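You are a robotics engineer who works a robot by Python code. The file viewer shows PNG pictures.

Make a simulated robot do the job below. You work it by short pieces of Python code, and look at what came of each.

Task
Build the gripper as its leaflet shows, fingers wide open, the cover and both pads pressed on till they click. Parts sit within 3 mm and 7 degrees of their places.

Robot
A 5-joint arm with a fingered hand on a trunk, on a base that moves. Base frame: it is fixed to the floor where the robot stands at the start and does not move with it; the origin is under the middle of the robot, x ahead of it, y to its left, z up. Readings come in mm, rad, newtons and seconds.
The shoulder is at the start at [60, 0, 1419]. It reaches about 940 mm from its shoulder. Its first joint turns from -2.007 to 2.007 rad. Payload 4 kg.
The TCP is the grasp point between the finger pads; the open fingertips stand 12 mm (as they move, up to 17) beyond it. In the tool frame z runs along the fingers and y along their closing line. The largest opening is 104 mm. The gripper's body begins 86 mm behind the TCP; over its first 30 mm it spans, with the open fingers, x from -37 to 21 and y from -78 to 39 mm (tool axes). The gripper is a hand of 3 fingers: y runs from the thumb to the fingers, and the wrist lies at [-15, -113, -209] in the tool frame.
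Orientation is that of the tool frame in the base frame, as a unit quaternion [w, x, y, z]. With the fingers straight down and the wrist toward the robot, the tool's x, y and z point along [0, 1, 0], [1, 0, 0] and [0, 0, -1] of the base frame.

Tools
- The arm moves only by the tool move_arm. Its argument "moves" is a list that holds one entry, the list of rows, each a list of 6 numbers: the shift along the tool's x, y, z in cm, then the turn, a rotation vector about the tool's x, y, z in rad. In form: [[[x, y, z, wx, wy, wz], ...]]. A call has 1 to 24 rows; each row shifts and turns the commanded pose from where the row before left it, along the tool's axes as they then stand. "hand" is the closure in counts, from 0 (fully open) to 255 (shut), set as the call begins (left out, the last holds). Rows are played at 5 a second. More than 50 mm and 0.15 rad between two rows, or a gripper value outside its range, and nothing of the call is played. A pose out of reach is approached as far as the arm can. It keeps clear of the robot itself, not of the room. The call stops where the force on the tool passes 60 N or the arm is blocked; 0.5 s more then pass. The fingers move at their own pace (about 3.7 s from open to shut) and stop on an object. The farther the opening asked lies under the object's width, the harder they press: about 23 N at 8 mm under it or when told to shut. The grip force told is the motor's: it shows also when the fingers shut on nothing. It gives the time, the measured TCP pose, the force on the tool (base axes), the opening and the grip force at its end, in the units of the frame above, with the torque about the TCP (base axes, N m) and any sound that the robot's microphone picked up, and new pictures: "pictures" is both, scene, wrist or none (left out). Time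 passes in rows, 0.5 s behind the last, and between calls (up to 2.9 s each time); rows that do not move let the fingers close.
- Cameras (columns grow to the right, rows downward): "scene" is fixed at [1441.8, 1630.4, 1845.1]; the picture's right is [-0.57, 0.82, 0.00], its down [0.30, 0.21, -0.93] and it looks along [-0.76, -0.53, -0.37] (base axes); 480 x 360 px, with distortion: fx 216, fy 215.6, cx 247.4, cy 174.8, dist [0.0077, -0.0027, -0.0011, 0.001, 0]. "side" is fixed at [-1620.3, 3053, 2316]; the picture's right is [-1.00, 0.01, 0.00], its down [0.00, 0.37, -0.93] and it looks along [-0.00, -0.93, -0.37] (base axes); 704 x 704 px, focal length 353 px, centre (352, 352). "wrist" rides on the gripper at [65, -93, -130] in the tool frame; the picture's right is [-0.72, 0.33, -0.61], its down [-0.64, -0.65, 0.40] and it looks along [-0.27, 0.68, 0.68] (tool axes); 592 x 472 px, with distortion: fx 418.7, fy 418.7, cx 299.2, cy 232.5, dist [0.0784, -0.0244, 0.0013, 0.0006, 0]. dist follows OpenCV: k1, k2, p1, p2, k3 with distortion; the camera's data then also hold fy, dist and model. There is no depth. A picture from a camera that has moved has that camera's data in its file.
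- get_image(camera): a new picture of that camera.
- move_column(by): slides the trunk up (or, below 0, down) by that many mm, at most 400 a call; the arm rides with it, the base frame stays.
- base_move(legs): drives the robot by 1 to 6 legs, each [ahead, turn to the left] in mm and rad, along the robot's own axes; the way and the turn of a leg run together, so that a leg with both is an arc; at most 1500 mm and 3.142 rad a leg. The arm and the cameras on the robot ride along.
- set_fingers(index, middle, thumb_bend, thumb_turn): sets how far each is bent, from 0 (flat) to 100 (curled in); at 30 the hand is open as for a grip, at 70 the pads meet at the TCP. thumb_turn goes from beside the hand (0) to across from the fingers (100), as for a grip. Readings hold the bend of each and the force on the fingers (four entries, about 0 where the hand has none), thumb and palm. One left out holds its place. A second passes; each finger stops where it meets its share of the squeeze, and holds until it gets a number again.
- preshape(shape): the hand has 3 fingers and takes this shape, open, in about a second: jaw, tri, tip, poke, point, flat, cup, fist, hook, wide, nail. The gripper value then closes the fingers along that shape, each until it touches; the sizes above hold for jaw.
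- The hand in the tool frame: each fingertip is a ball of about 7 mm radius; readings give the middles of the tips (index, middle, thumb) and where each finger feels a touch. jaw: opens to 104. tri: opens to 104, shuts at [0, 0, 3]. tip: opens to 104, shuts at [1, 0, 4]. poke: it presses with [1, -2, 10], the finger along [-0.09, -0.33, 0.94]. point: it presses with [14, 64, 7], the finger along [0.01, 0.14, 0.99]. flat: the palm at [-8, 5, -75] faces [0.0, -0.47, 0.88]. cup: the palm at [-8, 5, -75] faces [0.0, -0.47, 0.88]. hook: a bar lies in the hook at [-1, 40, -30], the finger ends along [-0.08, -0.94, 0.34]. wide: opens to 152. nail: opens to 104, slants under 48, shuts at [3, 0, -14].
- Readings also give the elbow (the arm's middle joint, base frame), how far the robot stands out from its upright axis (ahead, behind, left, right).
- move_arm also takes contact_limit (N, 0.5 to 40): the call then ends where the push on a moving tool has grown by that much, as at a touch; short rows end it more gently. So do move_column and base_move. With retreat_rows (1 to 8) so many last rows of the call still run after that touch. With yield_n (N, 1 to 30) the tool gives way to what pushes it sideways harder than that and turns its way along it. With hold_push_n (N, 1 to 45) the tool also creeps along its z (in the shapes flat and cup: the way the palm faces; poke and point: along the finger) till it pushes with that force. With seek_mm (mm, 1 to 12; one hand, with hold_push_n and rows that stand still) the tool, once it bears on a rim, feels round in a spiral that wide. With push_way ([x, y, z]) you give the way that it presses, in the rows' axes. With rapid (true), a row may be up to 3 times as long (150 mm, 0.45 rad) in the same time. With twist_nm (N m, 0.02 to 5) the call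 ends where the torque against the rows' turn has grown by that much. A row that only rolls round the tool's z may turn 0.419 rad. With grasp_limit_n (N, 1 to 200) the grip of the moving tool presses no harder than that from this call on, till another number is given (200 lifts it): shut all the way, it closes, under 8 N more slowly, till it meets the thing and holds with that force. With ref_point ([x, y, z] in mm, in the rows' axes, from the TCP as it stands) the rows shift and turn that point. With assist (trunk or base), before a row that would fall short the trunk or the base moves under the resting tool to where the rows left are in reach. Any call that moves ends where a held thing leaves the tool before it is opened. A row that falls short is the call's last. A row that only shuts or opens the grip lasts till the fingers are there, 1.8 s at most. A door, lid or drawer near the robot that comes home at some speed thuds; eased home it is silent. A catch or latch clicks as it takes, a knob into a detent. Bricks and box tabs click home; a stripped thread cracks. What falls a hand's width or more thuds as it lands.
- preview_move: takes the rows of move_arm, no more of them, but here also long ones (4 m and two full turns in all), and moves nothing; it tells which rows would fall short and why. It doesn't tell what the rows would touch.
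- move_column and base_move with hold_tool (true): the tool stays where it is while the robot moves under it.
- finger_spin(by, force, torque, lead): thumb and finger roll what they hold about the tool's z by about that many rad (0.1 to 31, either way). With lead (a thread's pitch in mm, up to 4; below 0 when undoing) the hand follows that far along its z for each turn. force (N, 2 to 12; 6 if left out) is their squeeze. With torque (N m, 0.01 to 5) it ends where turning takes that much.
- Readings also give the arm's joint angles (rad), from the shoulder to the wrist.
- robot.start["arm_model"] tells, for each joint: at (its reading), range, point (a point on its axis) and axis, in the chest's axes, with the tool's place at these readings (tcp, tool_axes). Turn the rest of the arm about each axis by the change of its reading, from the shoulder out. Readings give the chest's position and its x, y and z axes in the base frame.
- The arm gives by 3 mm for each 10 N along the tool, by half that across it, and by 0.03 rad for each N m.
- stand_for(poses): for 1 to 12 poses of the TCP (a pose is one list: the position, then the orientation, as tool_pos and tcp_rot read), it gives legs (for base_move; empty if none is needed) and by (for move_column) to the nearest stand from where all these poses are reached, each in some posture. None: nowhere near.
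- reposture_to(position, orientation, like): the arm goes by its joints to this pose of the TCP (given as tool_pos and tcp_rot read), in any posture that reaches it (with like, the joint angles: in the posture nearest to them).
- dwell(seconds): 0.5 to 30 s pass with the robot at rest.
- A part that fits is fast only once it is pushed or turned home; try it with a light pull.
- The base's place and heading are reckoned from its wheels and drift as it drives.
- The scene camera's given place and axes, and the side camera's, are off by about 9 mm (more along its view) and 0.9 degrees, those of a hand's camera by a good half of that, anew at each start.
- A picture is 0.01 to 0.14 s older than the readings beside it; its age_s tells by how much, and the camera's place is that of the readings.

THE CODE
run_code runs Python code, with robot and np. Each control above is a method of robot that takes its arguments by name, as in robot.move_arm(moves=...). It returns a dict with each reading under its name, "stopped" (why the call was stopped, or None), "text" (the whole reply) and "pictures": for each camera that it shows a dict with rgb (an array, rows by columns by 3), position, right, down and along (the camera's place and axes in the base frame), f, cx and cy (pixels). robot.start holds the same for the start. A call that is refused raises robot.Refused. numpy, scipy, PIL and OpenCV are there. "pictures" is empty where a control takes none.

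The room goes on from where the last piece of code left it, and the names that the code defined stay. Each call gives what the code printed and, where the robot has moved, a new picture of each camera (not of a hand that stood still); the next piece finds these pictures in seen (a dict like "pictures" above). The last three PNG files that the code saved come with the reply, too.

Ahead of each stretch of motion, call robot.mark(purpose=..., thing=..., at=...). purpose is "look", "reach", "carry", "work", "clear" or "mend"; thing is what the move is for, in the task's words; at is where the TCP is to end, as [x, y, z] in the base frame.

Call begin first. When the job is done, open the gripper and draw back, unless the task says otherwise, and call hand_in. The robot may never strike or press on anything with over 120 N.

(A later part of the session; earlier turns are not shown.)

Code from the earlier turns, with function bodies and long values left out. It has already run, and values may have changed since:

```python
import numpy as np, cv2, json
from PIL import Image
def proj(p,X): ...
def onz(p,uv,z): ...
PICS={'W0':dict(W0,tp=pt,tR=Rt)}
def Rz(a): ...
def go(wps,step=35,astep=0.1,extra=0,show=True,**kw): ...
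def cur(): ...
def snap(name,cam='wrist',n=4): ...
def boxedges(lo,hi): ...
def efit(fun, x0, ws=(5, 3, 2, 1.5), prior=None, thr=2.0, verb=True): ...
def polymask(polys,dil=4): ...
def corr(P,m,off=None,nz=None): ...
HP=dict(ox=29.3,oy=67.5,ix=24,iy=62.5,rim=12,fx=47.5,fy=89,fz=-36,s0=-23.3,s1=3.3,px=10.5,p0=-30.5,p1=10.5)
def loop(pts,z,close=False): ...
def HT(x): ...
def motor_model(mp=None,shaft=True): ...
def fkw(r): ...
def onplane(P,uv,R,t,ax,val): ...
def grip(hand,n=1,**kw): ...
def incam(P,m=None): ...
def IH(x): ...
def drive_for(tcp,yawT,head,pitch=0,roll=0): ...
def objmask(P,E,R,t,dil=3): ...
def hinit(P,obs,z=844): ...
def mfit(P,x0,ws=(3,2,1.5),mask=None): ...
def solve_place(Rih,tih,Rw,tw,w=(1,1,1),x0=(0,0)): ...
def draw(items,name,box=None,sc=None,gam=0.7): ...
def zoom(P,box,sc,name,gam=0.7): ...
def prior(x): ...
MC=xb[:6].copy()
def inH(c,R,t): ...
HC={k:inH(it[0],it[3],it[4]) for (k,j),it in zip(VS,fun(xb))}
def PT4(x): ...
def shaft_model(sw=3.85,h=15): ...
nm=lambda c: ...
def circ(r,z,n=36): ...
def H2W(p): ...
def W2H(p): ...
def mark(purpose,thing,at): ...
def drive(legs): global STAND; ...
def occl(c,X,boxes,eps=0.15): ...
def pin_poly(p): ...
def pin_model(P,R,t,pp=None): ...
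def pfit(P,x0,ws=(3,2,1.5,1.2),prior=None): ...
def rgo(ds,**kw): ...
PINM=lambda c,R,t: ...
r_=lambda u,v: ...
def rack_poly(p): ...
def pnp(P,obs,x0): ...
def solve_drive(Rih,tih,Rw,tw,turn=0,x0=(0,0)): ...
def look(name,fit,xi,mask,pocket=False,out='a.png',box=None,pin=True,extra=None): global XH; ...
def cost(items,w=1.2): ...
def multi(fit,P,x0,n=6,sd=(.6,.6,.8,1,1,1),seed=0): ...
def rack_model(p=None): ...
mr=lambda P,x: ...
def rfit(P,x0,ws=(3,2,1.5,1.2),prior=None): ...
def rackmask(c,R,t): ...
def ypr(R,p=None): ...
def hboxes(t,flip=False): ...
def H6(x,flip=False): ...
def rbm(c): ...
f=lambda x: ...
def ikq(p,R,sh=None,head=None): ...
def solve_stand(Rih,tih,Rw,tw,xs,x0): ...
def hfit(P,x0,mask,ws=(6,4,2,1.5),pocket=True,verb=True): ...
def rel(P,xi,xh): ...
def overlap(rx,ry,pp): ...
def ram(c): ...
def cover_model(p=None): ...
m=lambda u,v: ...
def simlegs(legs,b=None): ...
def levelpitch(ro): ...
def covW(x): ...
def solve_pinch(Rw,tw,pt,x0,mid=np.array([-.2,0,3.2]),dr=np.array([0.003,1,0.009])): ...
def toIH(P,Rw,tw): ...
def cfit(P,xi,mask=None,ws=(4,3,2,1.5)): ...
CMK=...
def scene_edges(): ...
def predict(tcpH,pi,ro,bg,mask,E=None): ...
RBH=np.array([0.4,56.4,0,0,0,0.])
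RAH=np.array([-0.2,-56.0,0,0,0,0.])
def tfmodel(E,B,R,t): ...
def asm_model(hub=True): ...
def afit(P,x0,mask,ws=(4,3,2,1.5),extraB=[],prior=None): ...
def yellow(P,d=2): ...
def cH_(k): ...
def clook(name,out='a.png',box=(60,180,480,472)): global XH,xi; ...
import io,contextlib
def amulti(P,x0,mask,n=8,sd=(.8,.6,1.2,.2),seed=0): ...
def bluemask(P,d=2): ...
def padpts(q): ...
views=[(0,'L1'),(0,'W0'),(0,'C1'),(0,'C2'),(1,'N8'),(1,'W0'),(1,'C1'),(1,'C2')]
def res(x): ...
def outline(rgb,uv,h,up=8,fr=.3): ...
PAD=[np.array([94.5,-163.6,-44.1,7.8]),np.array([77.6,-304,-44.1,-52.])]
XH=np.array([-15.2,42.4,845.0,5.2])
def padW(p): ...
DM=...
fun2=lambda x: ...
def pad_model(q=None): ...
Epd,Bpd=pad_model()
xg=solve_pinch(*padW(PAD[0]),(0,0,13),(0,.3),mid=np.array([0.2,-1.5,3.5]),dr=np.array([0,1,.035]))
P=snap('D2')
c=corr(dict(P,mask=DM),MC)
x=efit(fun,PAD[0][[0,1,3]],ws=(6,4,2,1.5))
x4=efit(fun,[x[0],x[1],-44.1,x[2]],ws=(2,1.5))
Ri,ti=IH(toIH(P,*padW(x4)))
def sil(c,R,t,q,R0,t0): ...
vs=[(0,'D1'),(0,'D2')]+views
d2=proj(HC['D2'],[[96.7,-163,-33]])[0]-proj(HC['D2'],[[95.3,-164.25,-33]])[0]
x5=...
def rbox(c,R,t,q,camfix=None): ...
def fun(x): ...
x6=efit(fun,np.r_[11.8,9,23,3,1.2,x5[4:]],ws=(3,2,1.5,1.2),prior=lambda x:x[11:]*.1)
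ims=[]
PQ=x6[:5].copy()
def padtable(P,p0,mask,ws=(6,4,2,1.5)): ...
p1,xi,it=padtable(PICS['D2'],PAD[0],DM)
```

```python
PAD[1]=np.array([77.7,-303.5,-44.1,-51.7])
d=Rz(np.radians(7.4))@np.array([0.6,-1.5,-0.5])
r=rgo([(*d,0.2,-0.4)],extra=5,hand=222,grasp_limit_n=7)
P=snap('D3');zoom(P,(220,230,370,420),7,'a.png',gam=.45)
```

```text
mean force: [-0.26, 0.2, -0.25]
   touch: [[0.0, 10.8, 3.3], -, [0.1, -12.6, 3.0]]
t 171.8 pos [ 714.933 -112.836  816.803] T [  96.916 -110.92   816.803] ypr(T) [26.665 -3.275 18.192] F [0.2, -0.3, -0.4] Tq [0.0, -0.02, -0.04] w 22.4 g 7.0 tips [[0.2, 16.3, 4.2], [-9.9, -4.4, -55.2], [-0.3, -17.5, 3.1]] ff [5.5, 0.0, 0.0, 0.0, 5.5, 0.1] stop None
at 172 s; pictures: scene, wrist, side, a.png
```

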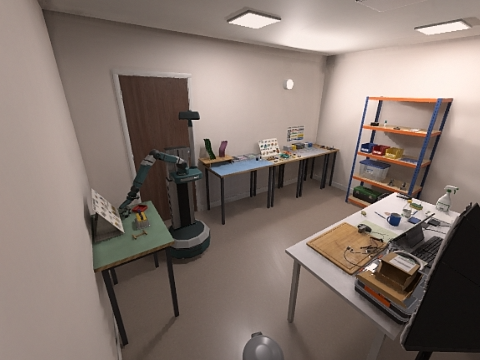

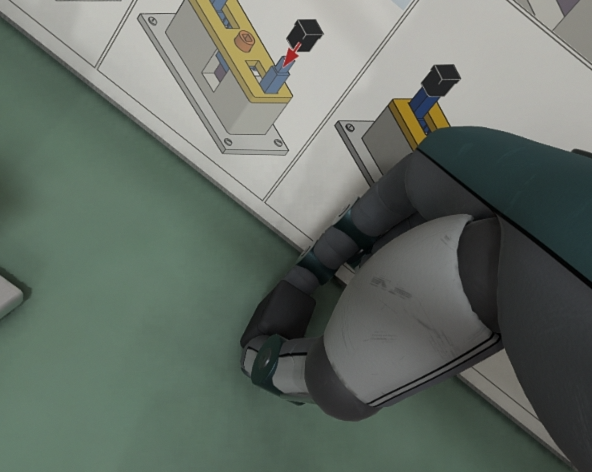

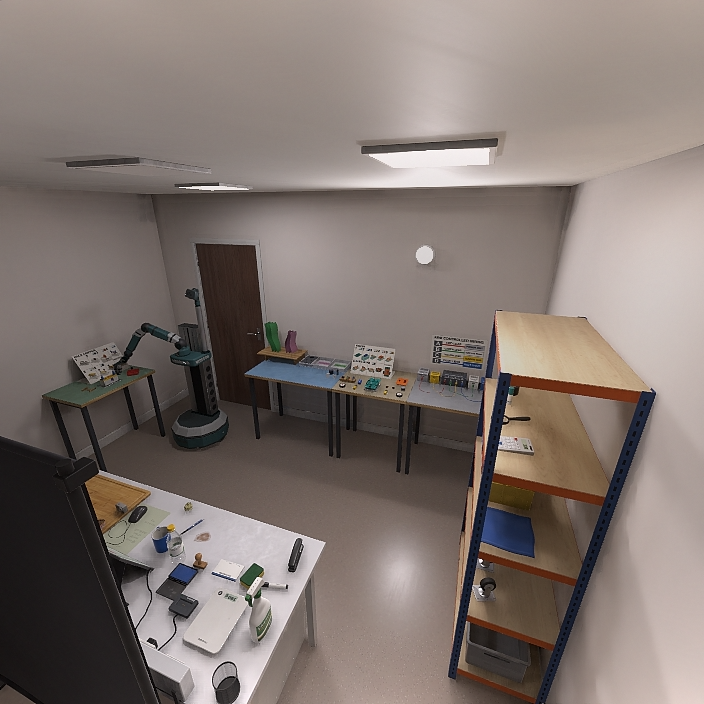

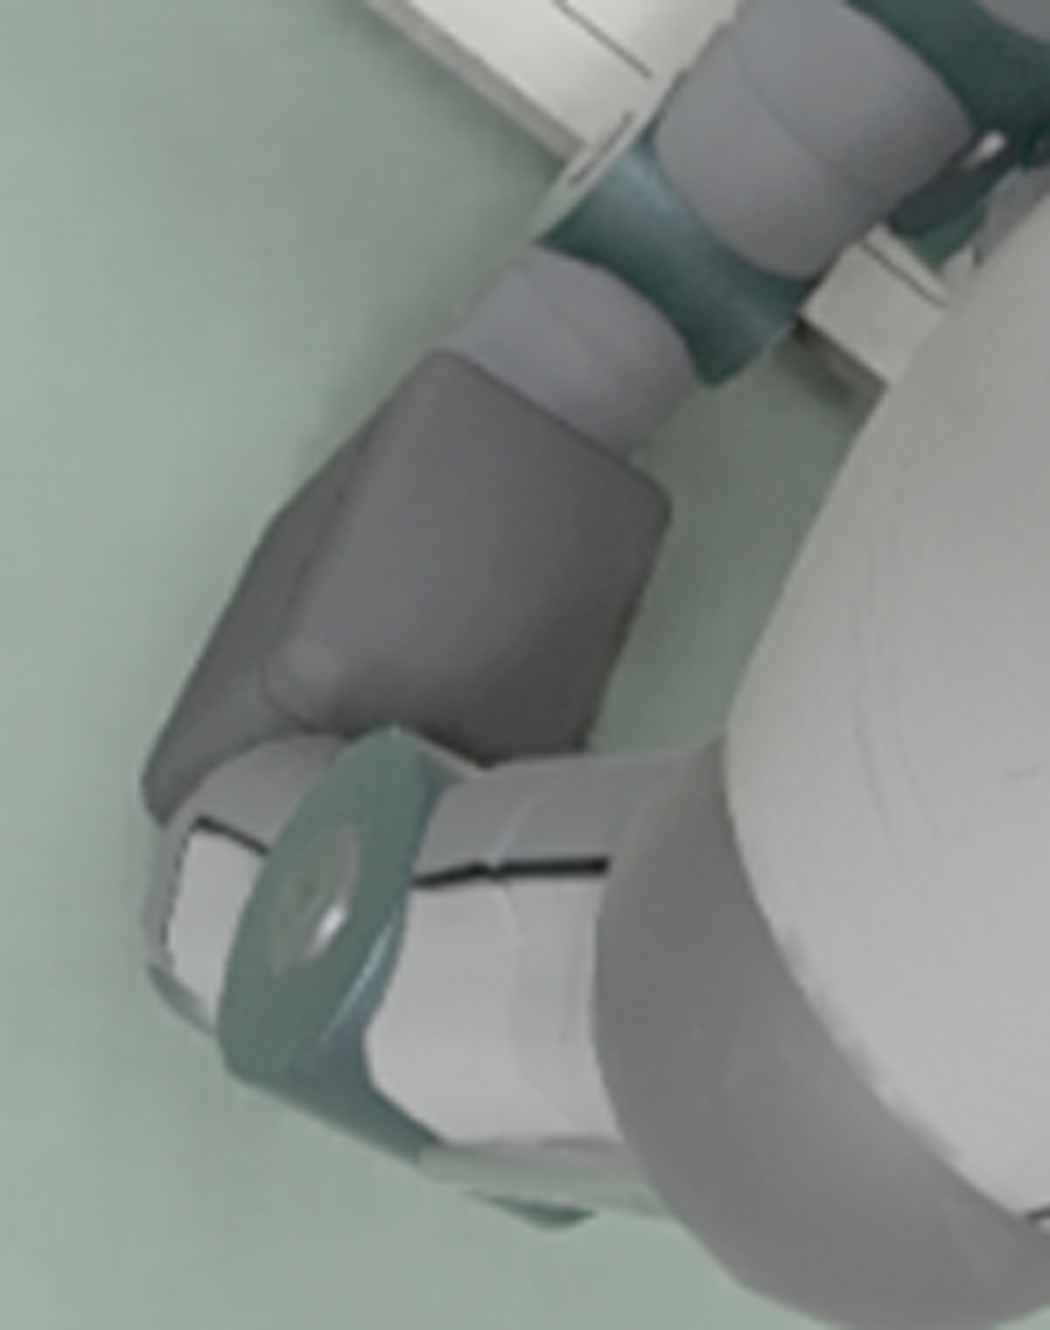

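```python
z2=lambda pts:np.array(pts)/7+[220,230]
EM=polymask([np.r_[z2([(165,825),(230,750),(300,735),(395,725),(485,765),(720,742),(760,610),(880,395),(800,320),(715,390),(670,395),(490,300),(540,235),(740,0)]),[(360,186),(417,148),(440,126),(500,127),(592,150),(592,472),(550,430),(505,345),(380,410),(350,422),(320,410),(250,385),(240,368)]]],2)
p1,xi,it=padtable(P,p1,EM,ws=(4,2,1.5));XD3=xi.copy();draw(it,'a.png',gam=.45)
def pfit(P,xi,ws=(4,2,1.5),ref=None,mask=None):
    ref=XREF if ref is None else ref;c=incam(dict(P,mask=EM if mask is None else mask));R0,t0=IH(ref);fun=lambda x:[sil(c,*IH(x),PQ,R0,t0)];g=np.array([0,0,12.5])
    def prior(x):
        R,t=IH(x);return np.r_[(t+R@g-t0-R0@g)*[.5,1.2,.8],(x[3:]-ref[3:])*[.15,.3,.15]]
    x=efit(fun,xi,ws=ws,prior=prior,thr=1.5);return x,fun(x),objmask(c,boxedges((-12,-9,0),(12,9,22.3)),*IH(x),dil=2)
XREF=XD3.copy();xi,it,mk=pfit(P,xi)
mark('carry','pad',H2W([0.4,56.4,60]))
r=rgo([(0,0,6,0,0,3),(-4,-1,30,0,0,12),(-50,-10,112,0,0,30),(-70,-14,128,0,0,20)])
P=snap('D4');xi,it,mk=pfit(P,xi);draw(it,'b.png',gam=.45,box=(220,250,340,380));Image.fromarray(P['rgb']).resize((1184,944),Image.BICUBIC).save('c.png')
```

```text
fit [  96.591 -162.221    7.168] 
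 sd [0.082 0.047 0.456] n 47 rms 0.166
xi [ -2.451  -1.579  15.689 -11.644   1.804  -0.031] tips in pad [[17.50190768810877, 0.23024240735680618, 12.3421945641954], [-5.004199446775114, -21.594277098919065, 67.80412285697399], [-16.31385765409128, -0.3919812621274096, 12.259417596410632]]
a.png (224, 265, 329, 355) 12
fit [ -2.367  -1.47   15.671 -11.097   1.19    0.227] 
 sd [0.151 0.423 0.386 0.339 1.252 0.474] n 54 rms 0.079
   touch: [[-0.1, 11.0, 2.0], -, [0.2, -12.7, 3.2]]
t 174.6 pos [ 641.967 -110.694  945.057] T [  27.82  -134.467  945.057] ypr(T) [27.68  -3.255 17.637] F [0.2, 0.2, 0.1] Tq [0.0, -0.03, 0.03] w 22.4 g 7.1 tips [[0.2, 16.3, 4.2], [-8.5, -3.0, -57.2], [-0.3, -17.5, 3.1]] ff [5.4, 0.0, 0.1, 0.1, 5.4, 0.0] stop None
fit [ -2.388  -1.481  15.702 -11.224   1.474   0.09 ] 
 sd [0.151 0.425 0.388 0.336 1.259 0.475] n 54 rms 0.081
b.png (220, 250, 340, 380) 10
at 175 s; pictures: scene, wrist, side, a.png, b.png, c.png
```

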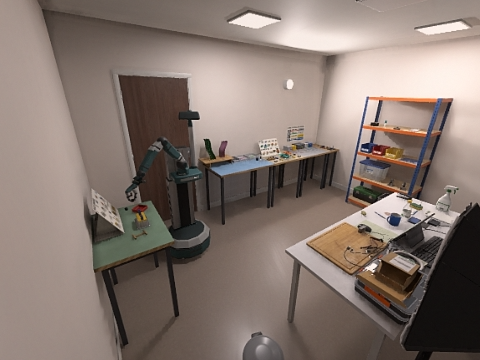

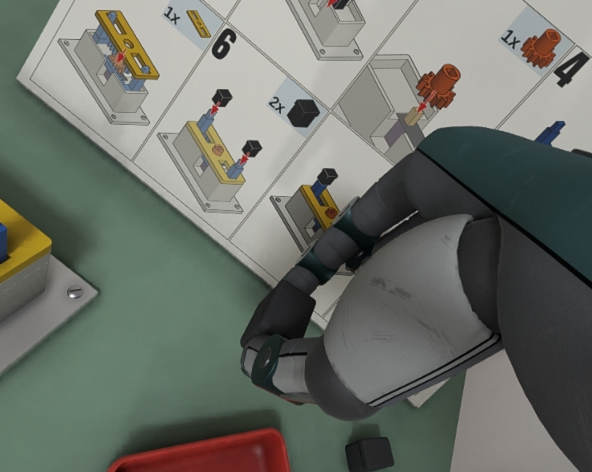

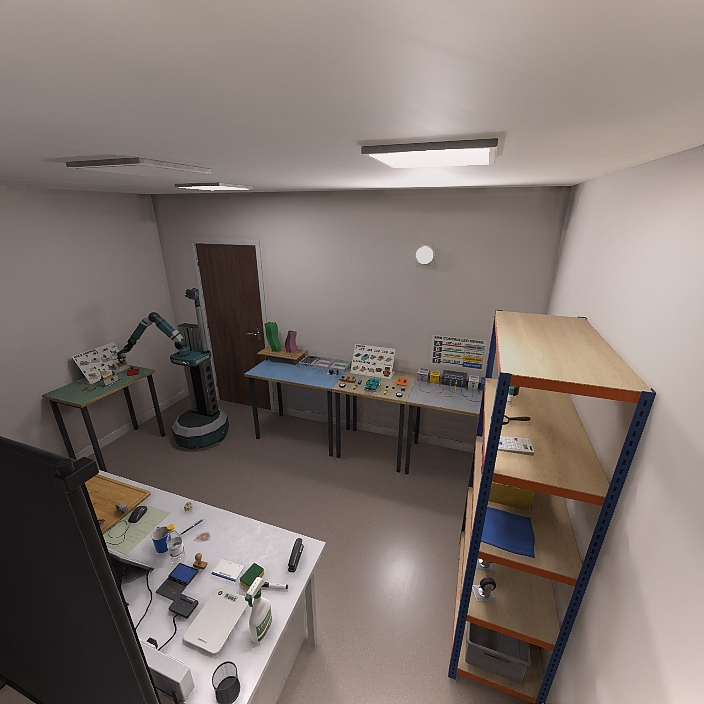

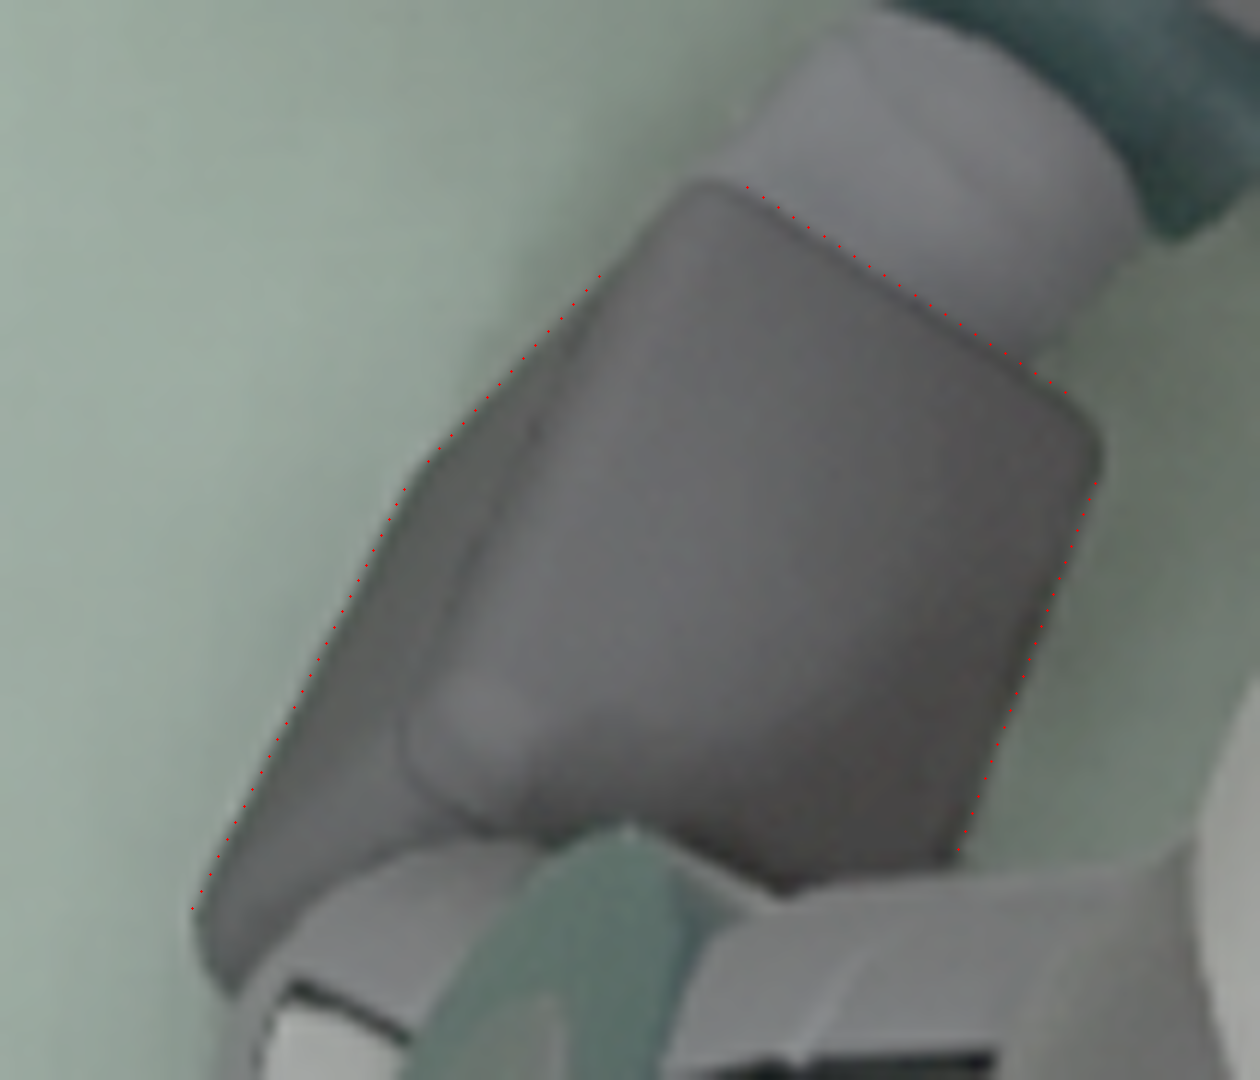

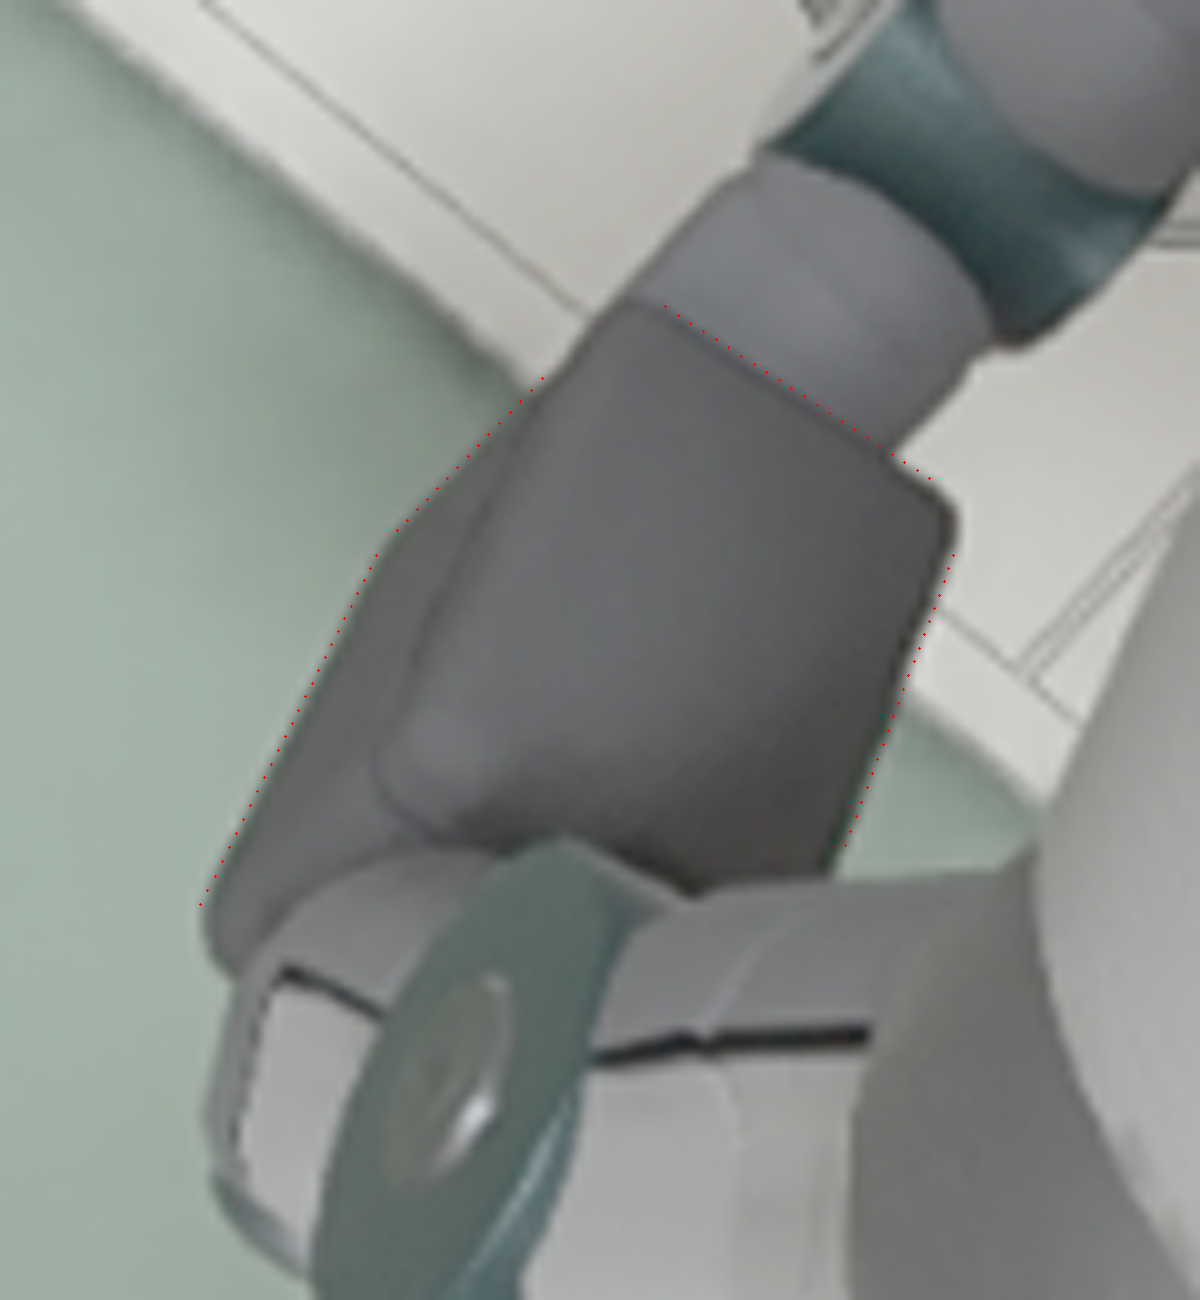

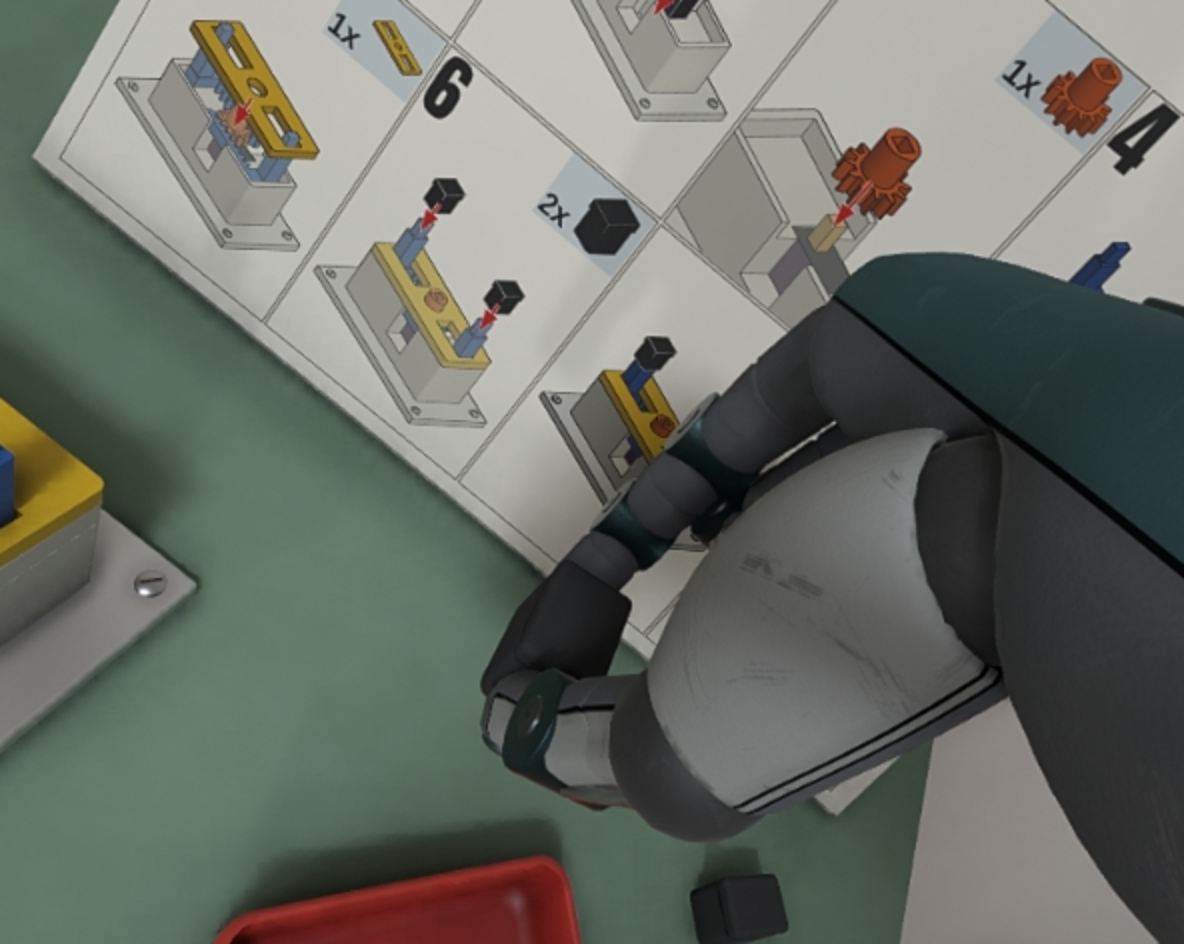

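```python
HC['D4']=inH(corr(dict(P,mask=EM),MC),*HT(XH))
p2,_,it=padtable(P,PAD[1],EM)
Rh,th=HT(XH);xi=(xi+XD3)/2
xs=solve_drive(*IH(xi),Rh,H2W([.4,56.4,44]),turn=-0.11,x0=(-.05,.31));print(xs,np.degrees(xs[3:5]))
drive([[xs[5],-0.11]])
P=snap('D5');xi,it,mk=pfit(P,xi);Image.fromarray(P['rgb']).resize((1184,944),Image.BICUBIC).save('a.png')
```

```text
fit [  79.513 -303.703  -51.992] 
 sd [0.11  0.107 0.841] n 29 rms 0.093
xi [-155.991   29.211  116.898  -11.207   -4.277  -60.434] tips in pad [[-122.67849600599769, 49.41713489371665, 140.60965032587956], [-115.24323174561239, 20.844709801222105, 198.4583613721252], [-138.7361827123343, 19.65076835045896, 140.49082081115827]]
[679.722 123.331 904.901  -0.053   0.313 338.645] [-3.059 17.94 ]
   touch: [[-0.2, 11.6, 2.8], -, [0.0, -13.2, 3.8]]
t 177.1 pos [763.524 139.196 944.887] T [ 54.166 142.169 944.887] ypr(T) [21.469 -3.627 17.819] F [0.2, -0.1, -0.3] Tq [-0.03, -0.04, 0.0] w 22.4 g 6.9 tips [[0.2, 16.3, 4.2], [-8.5, -3.0, -57.2], [-0.3, -17.5, 3.1]] ff [5.3, 0.1, 0.0, 0.1, 5.4, 0.0] stop None
base H [-492.021 -157.761] 83.99763963618571 shoulder H [-484.059  -96.225  266.182]
fit [ -2.446  -1.464  15.758 -11.32    1.431  -0.026] 
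 sd [0.154 0.432 0.39  0.348 1.294 0.489] n 54 rms 0.115
at 177 s; pictures: scene, wrist, side, a.png
```

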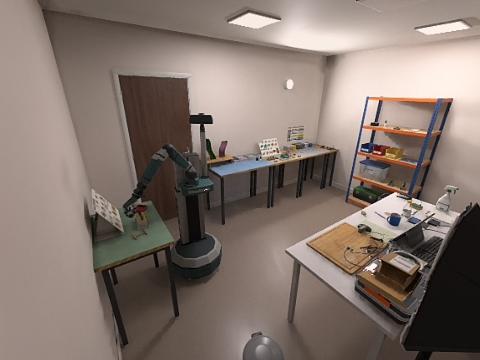

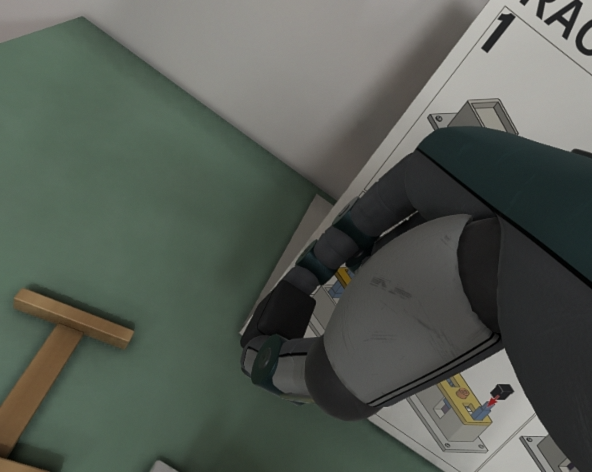

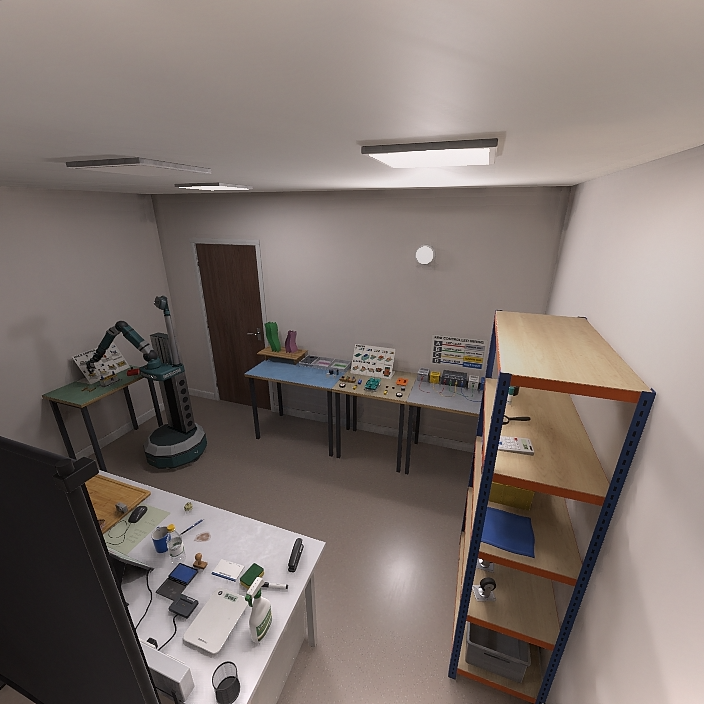

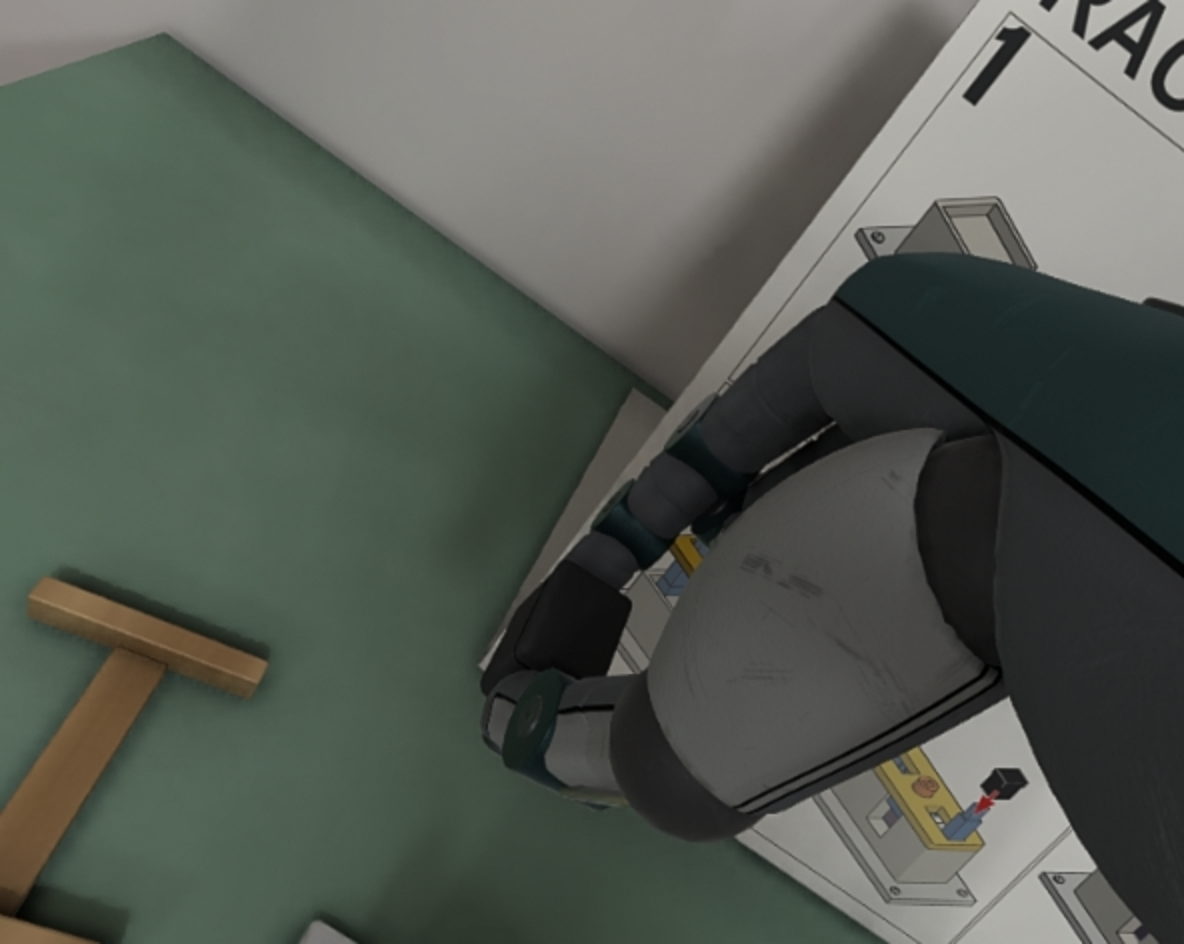

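```python
c=corr(P,MC);q=W2H(onz(c,(157.5,458.5),H2W([0,0,-37.8])[2]));print(q)
XH=XH+np.r_[(Rz(np.radians(XH[3]))@(q-[47.6,89,-37.8]))[:2],0,0];print(XH,W2H(cur()[0]))
ims=[predict(t,xs[3],xs[4],P['rgb'],EM|mk) for t in([30,62,98],[20,56,96],[10,50,95],[2,56,95],[2,56,82],[2,56,77])]
Image.fromarray(np.vstack([np.hstack(ims[:3]),np.hstack(ims[3:])])).save('a.png')
```

```text
[ 48.664  92.38  -37.8  ]
[-14.446  45.863 845.      5.2  ] [77.058 89.691 99.887]
at 177 s; pictures: a.png
```

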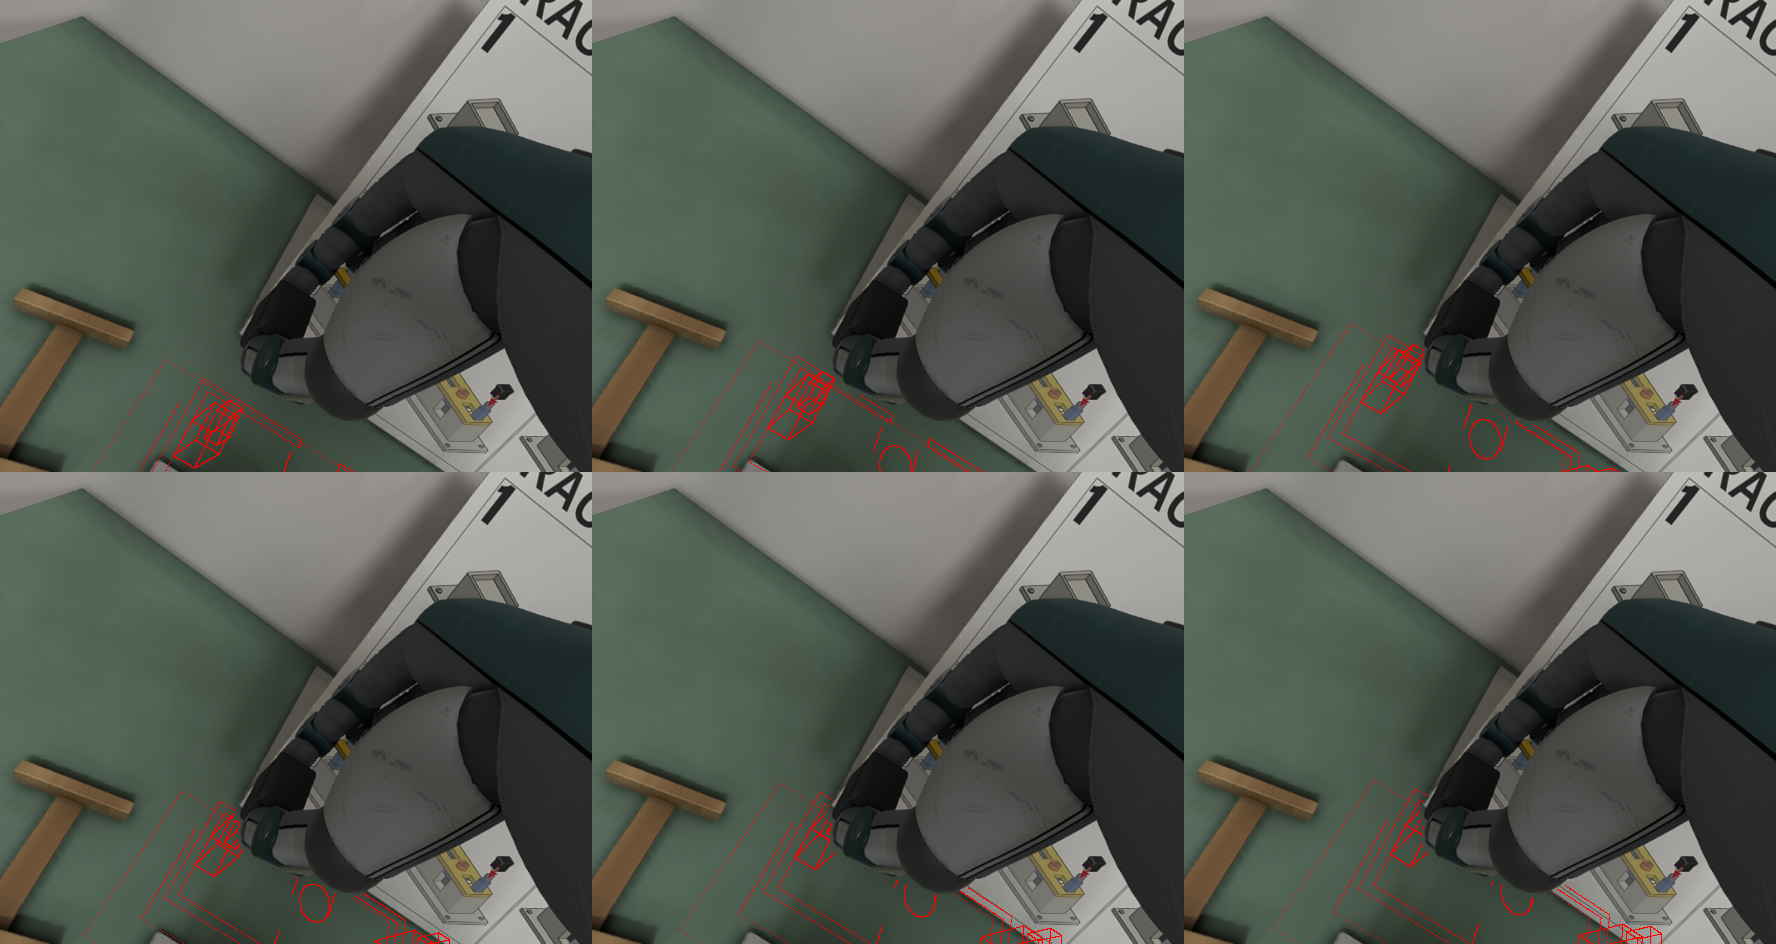

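```python
r=go([(*H2W([20,58,97]),xs[3],xs[4],25),(*H2W([10,53,95]),xs[3],xs[4],8)],show=False)
def asm2(RB=None,RA=None):
    E,B=tfmodel(*cover_model(),np.eye(3),np.array([0,0,10.42]));E=[e for e in E if not(abs(e[0][2]-10.42)<.1 and abs(e[0][0])<12 and abs(e[0][1])<65) and np.hypot(*e[0][:2])>12]
    fx,fy,fz=HP['fx'],HP['fy'],HP['fz'];E+=loop([(fx,-fy+3),(fx,fy-3)],fz);B=B+[((-28.9,-67.7,fz),(28.9,67.7,10.3))]
    for x in(RBH if RB is None else RB,RAH if RA is None else RA):
        e,b=tfmodel(*post_model(),Rz(np.radians(x[5])),np.array(x[:3]));E+=e;B+=b
    return E,B+[('cyl',9,0,27.5)]
def post_model():
    b1=((-8.49,-5.9,18.3),(8.49,5.9,44.06));b2=((-6.14,-3.27,44.06),(6.14,3.27,59.3))
    return [e for e in boxedges(*b1) if max(e[0][2],e[1][2])>40]+[e for e in boxedges(*b2) if max(e[0][2],e[1][2])>46],[b1,b2]
EA,BA=asm2()
P=snap('D6');xi,it,mk=pfit(P,xi)
x1,it2=afit(P,XH,EM|mk,ws=(8,6,4,3,2,1.5));draw(it2+it,'a.png',box=(50,250,420,472));print(rel(P,xi,x1))
```

```text
touch: [[-0.5, 10.9, 2.4], -, [-0.3, -13.2, 2.8]]
t 179.2 pos [689.049 121.374 938.252] T [ -9.352  99.394 938.252] ypr(T) [19.605 -3.232 17.737] F [0.4, 0.1, -0.2] Tq [0.04, 0.02, -0.02] w 22.4 g 7.0 tips [[0.2, 16.3, 4.2], [-8.5, -3.0, -57.2], [-0.3, -17.5, 3.1]] ff [5.3, 0.1, 0.0, 0.1, 5.5, 0.0] stop None
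fit [ -2.381  -1.494  15.707 -11.176   1.454   0.01 ] 
 sd [0.151 0.424 0.386 0.334 1.258 0.472] n 54 rms 0.069
fit [-13.714  44.055 844.205   5.088] 
 sd [0.093 0.047 0.19  0.041] n 252 rms 0.273
a.png (50, 250, 420, 472) 3
(array([ 8.26 , 55.483, 78.14 ]), array([ 0.174, -0.381,  0.583]))
at 179 s; pictures: scene, wrist, side, a.png
```

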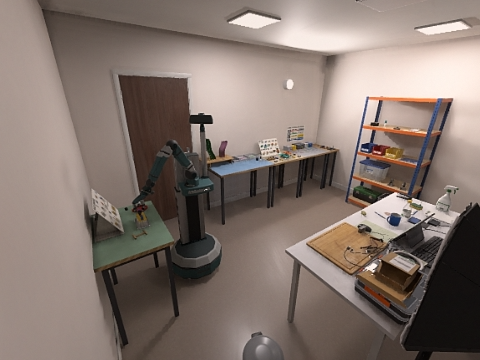

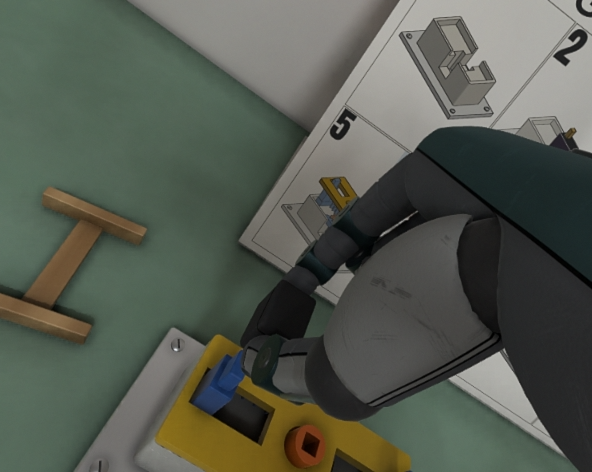

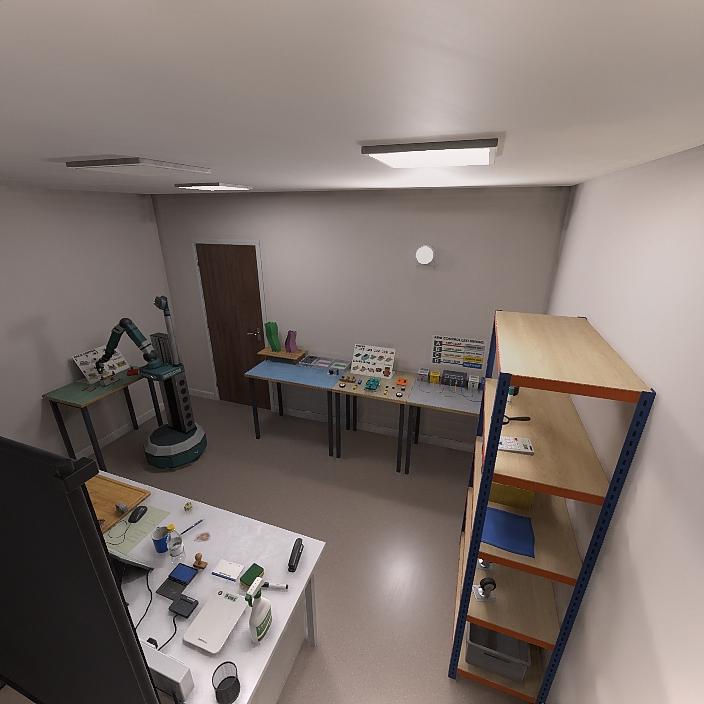

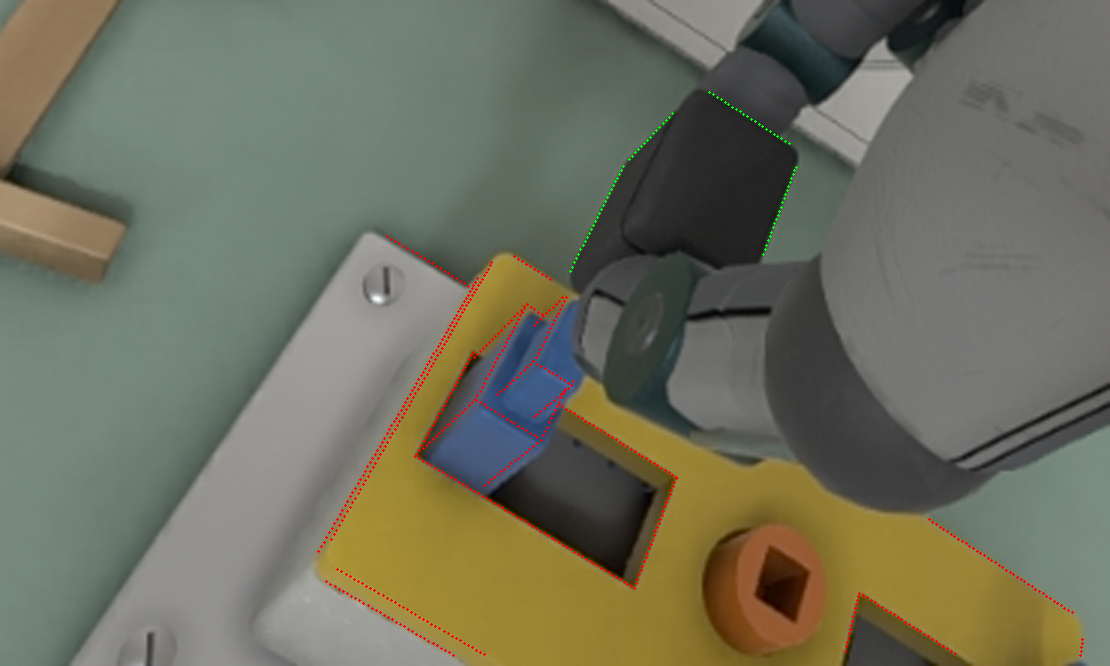

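```python
Ecv,Bcv=asm2([0,500,0,0,0,0],[0,-500,0,0,0,0]);Ecv=[e for e in Ecv if abs(e[0][1])<200];Bcv=[b for b in Bcv if b[0].__class__==str or abs(b[0][1])<200]
Epo,Bpo=post_model()
def blue(P,d=2):
    r=P['rgb'].astype(float);m=((r[...,2]>1.35*r[...,0])&(r[...,2]>1.15*r[...,1])&(r[...,2]>35)).astype(np.uint8)
    return cv2.dilate(m,np.ones((2*d+1,2*d+1),np.uint8))
def covfit(P,x0,mask,ws=(4,3,2,1.5)):
    c=corr(dict(P,mask=mask|blue(P)),MC);fun=lambda x:[(c,Ecv,Bcv,*HT(x))];x=efit(fun,x0,ws=ws);return x,fun(x)
x1,it2=covfit(P,x1,EM|mk);c6=inH(corr(dict(P,mask=EM|mk),MC),*HT(x1))
x16,it16=covfit(PICS['C16'],[-15.9,42.8,845.2,5.15],CMK);c16=inH(corr(dict(PICS['C16'],mask=CMK),MC),*HT(x16))
for cs in([c6],[c16],[c6,c16]):
    fun=lambda x:[(cc,Epo,Bpo,Rz(np.radians(x[2])),np.r_[x[:2],0]) for cc in cs];xb=efit(fun,[.4,55.7,0],ws=(3,2,1.5),prior=lambda x:[x[2]*1.])
draw([fun(xb)[0]],'a.png',box=(170,335,280,450),gam=.5);draw([fun(xb)[1]],'b.png')
print(rel(P,xi,x1))
```

```text
fit [-13.671  44.026 844.128   5.072] 
 sd [0.092 0.047 0.189 0.043] n 221 rms 0.25
fit [-16.071  42.824 845.366   5.072] 
 sd [0.035 0.029 0.057 0.027] n 328 rms 0.223
fit [-0.307 55.406 -0.062] 
 sd [0.072 0.044 0.309] n 85 rms 0.249
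fit [-0.574 54.677  0.006] 
 sd [0.056 0.045 0.291] n 149 rms 0.327
fit [-0.169 55.134 -0.347] 
 sd [0.034 0.033 0.22 ] n 194 rms 0.294
a.png (170, 335, 280, 450) 11
b.png (106, 174, 197, 311) 9
(array([ 8.204, 55.519, 78.217]), array([ 0.174, -0.381,  0.599]))
at 179 s; pictures: a.png, b.png
```

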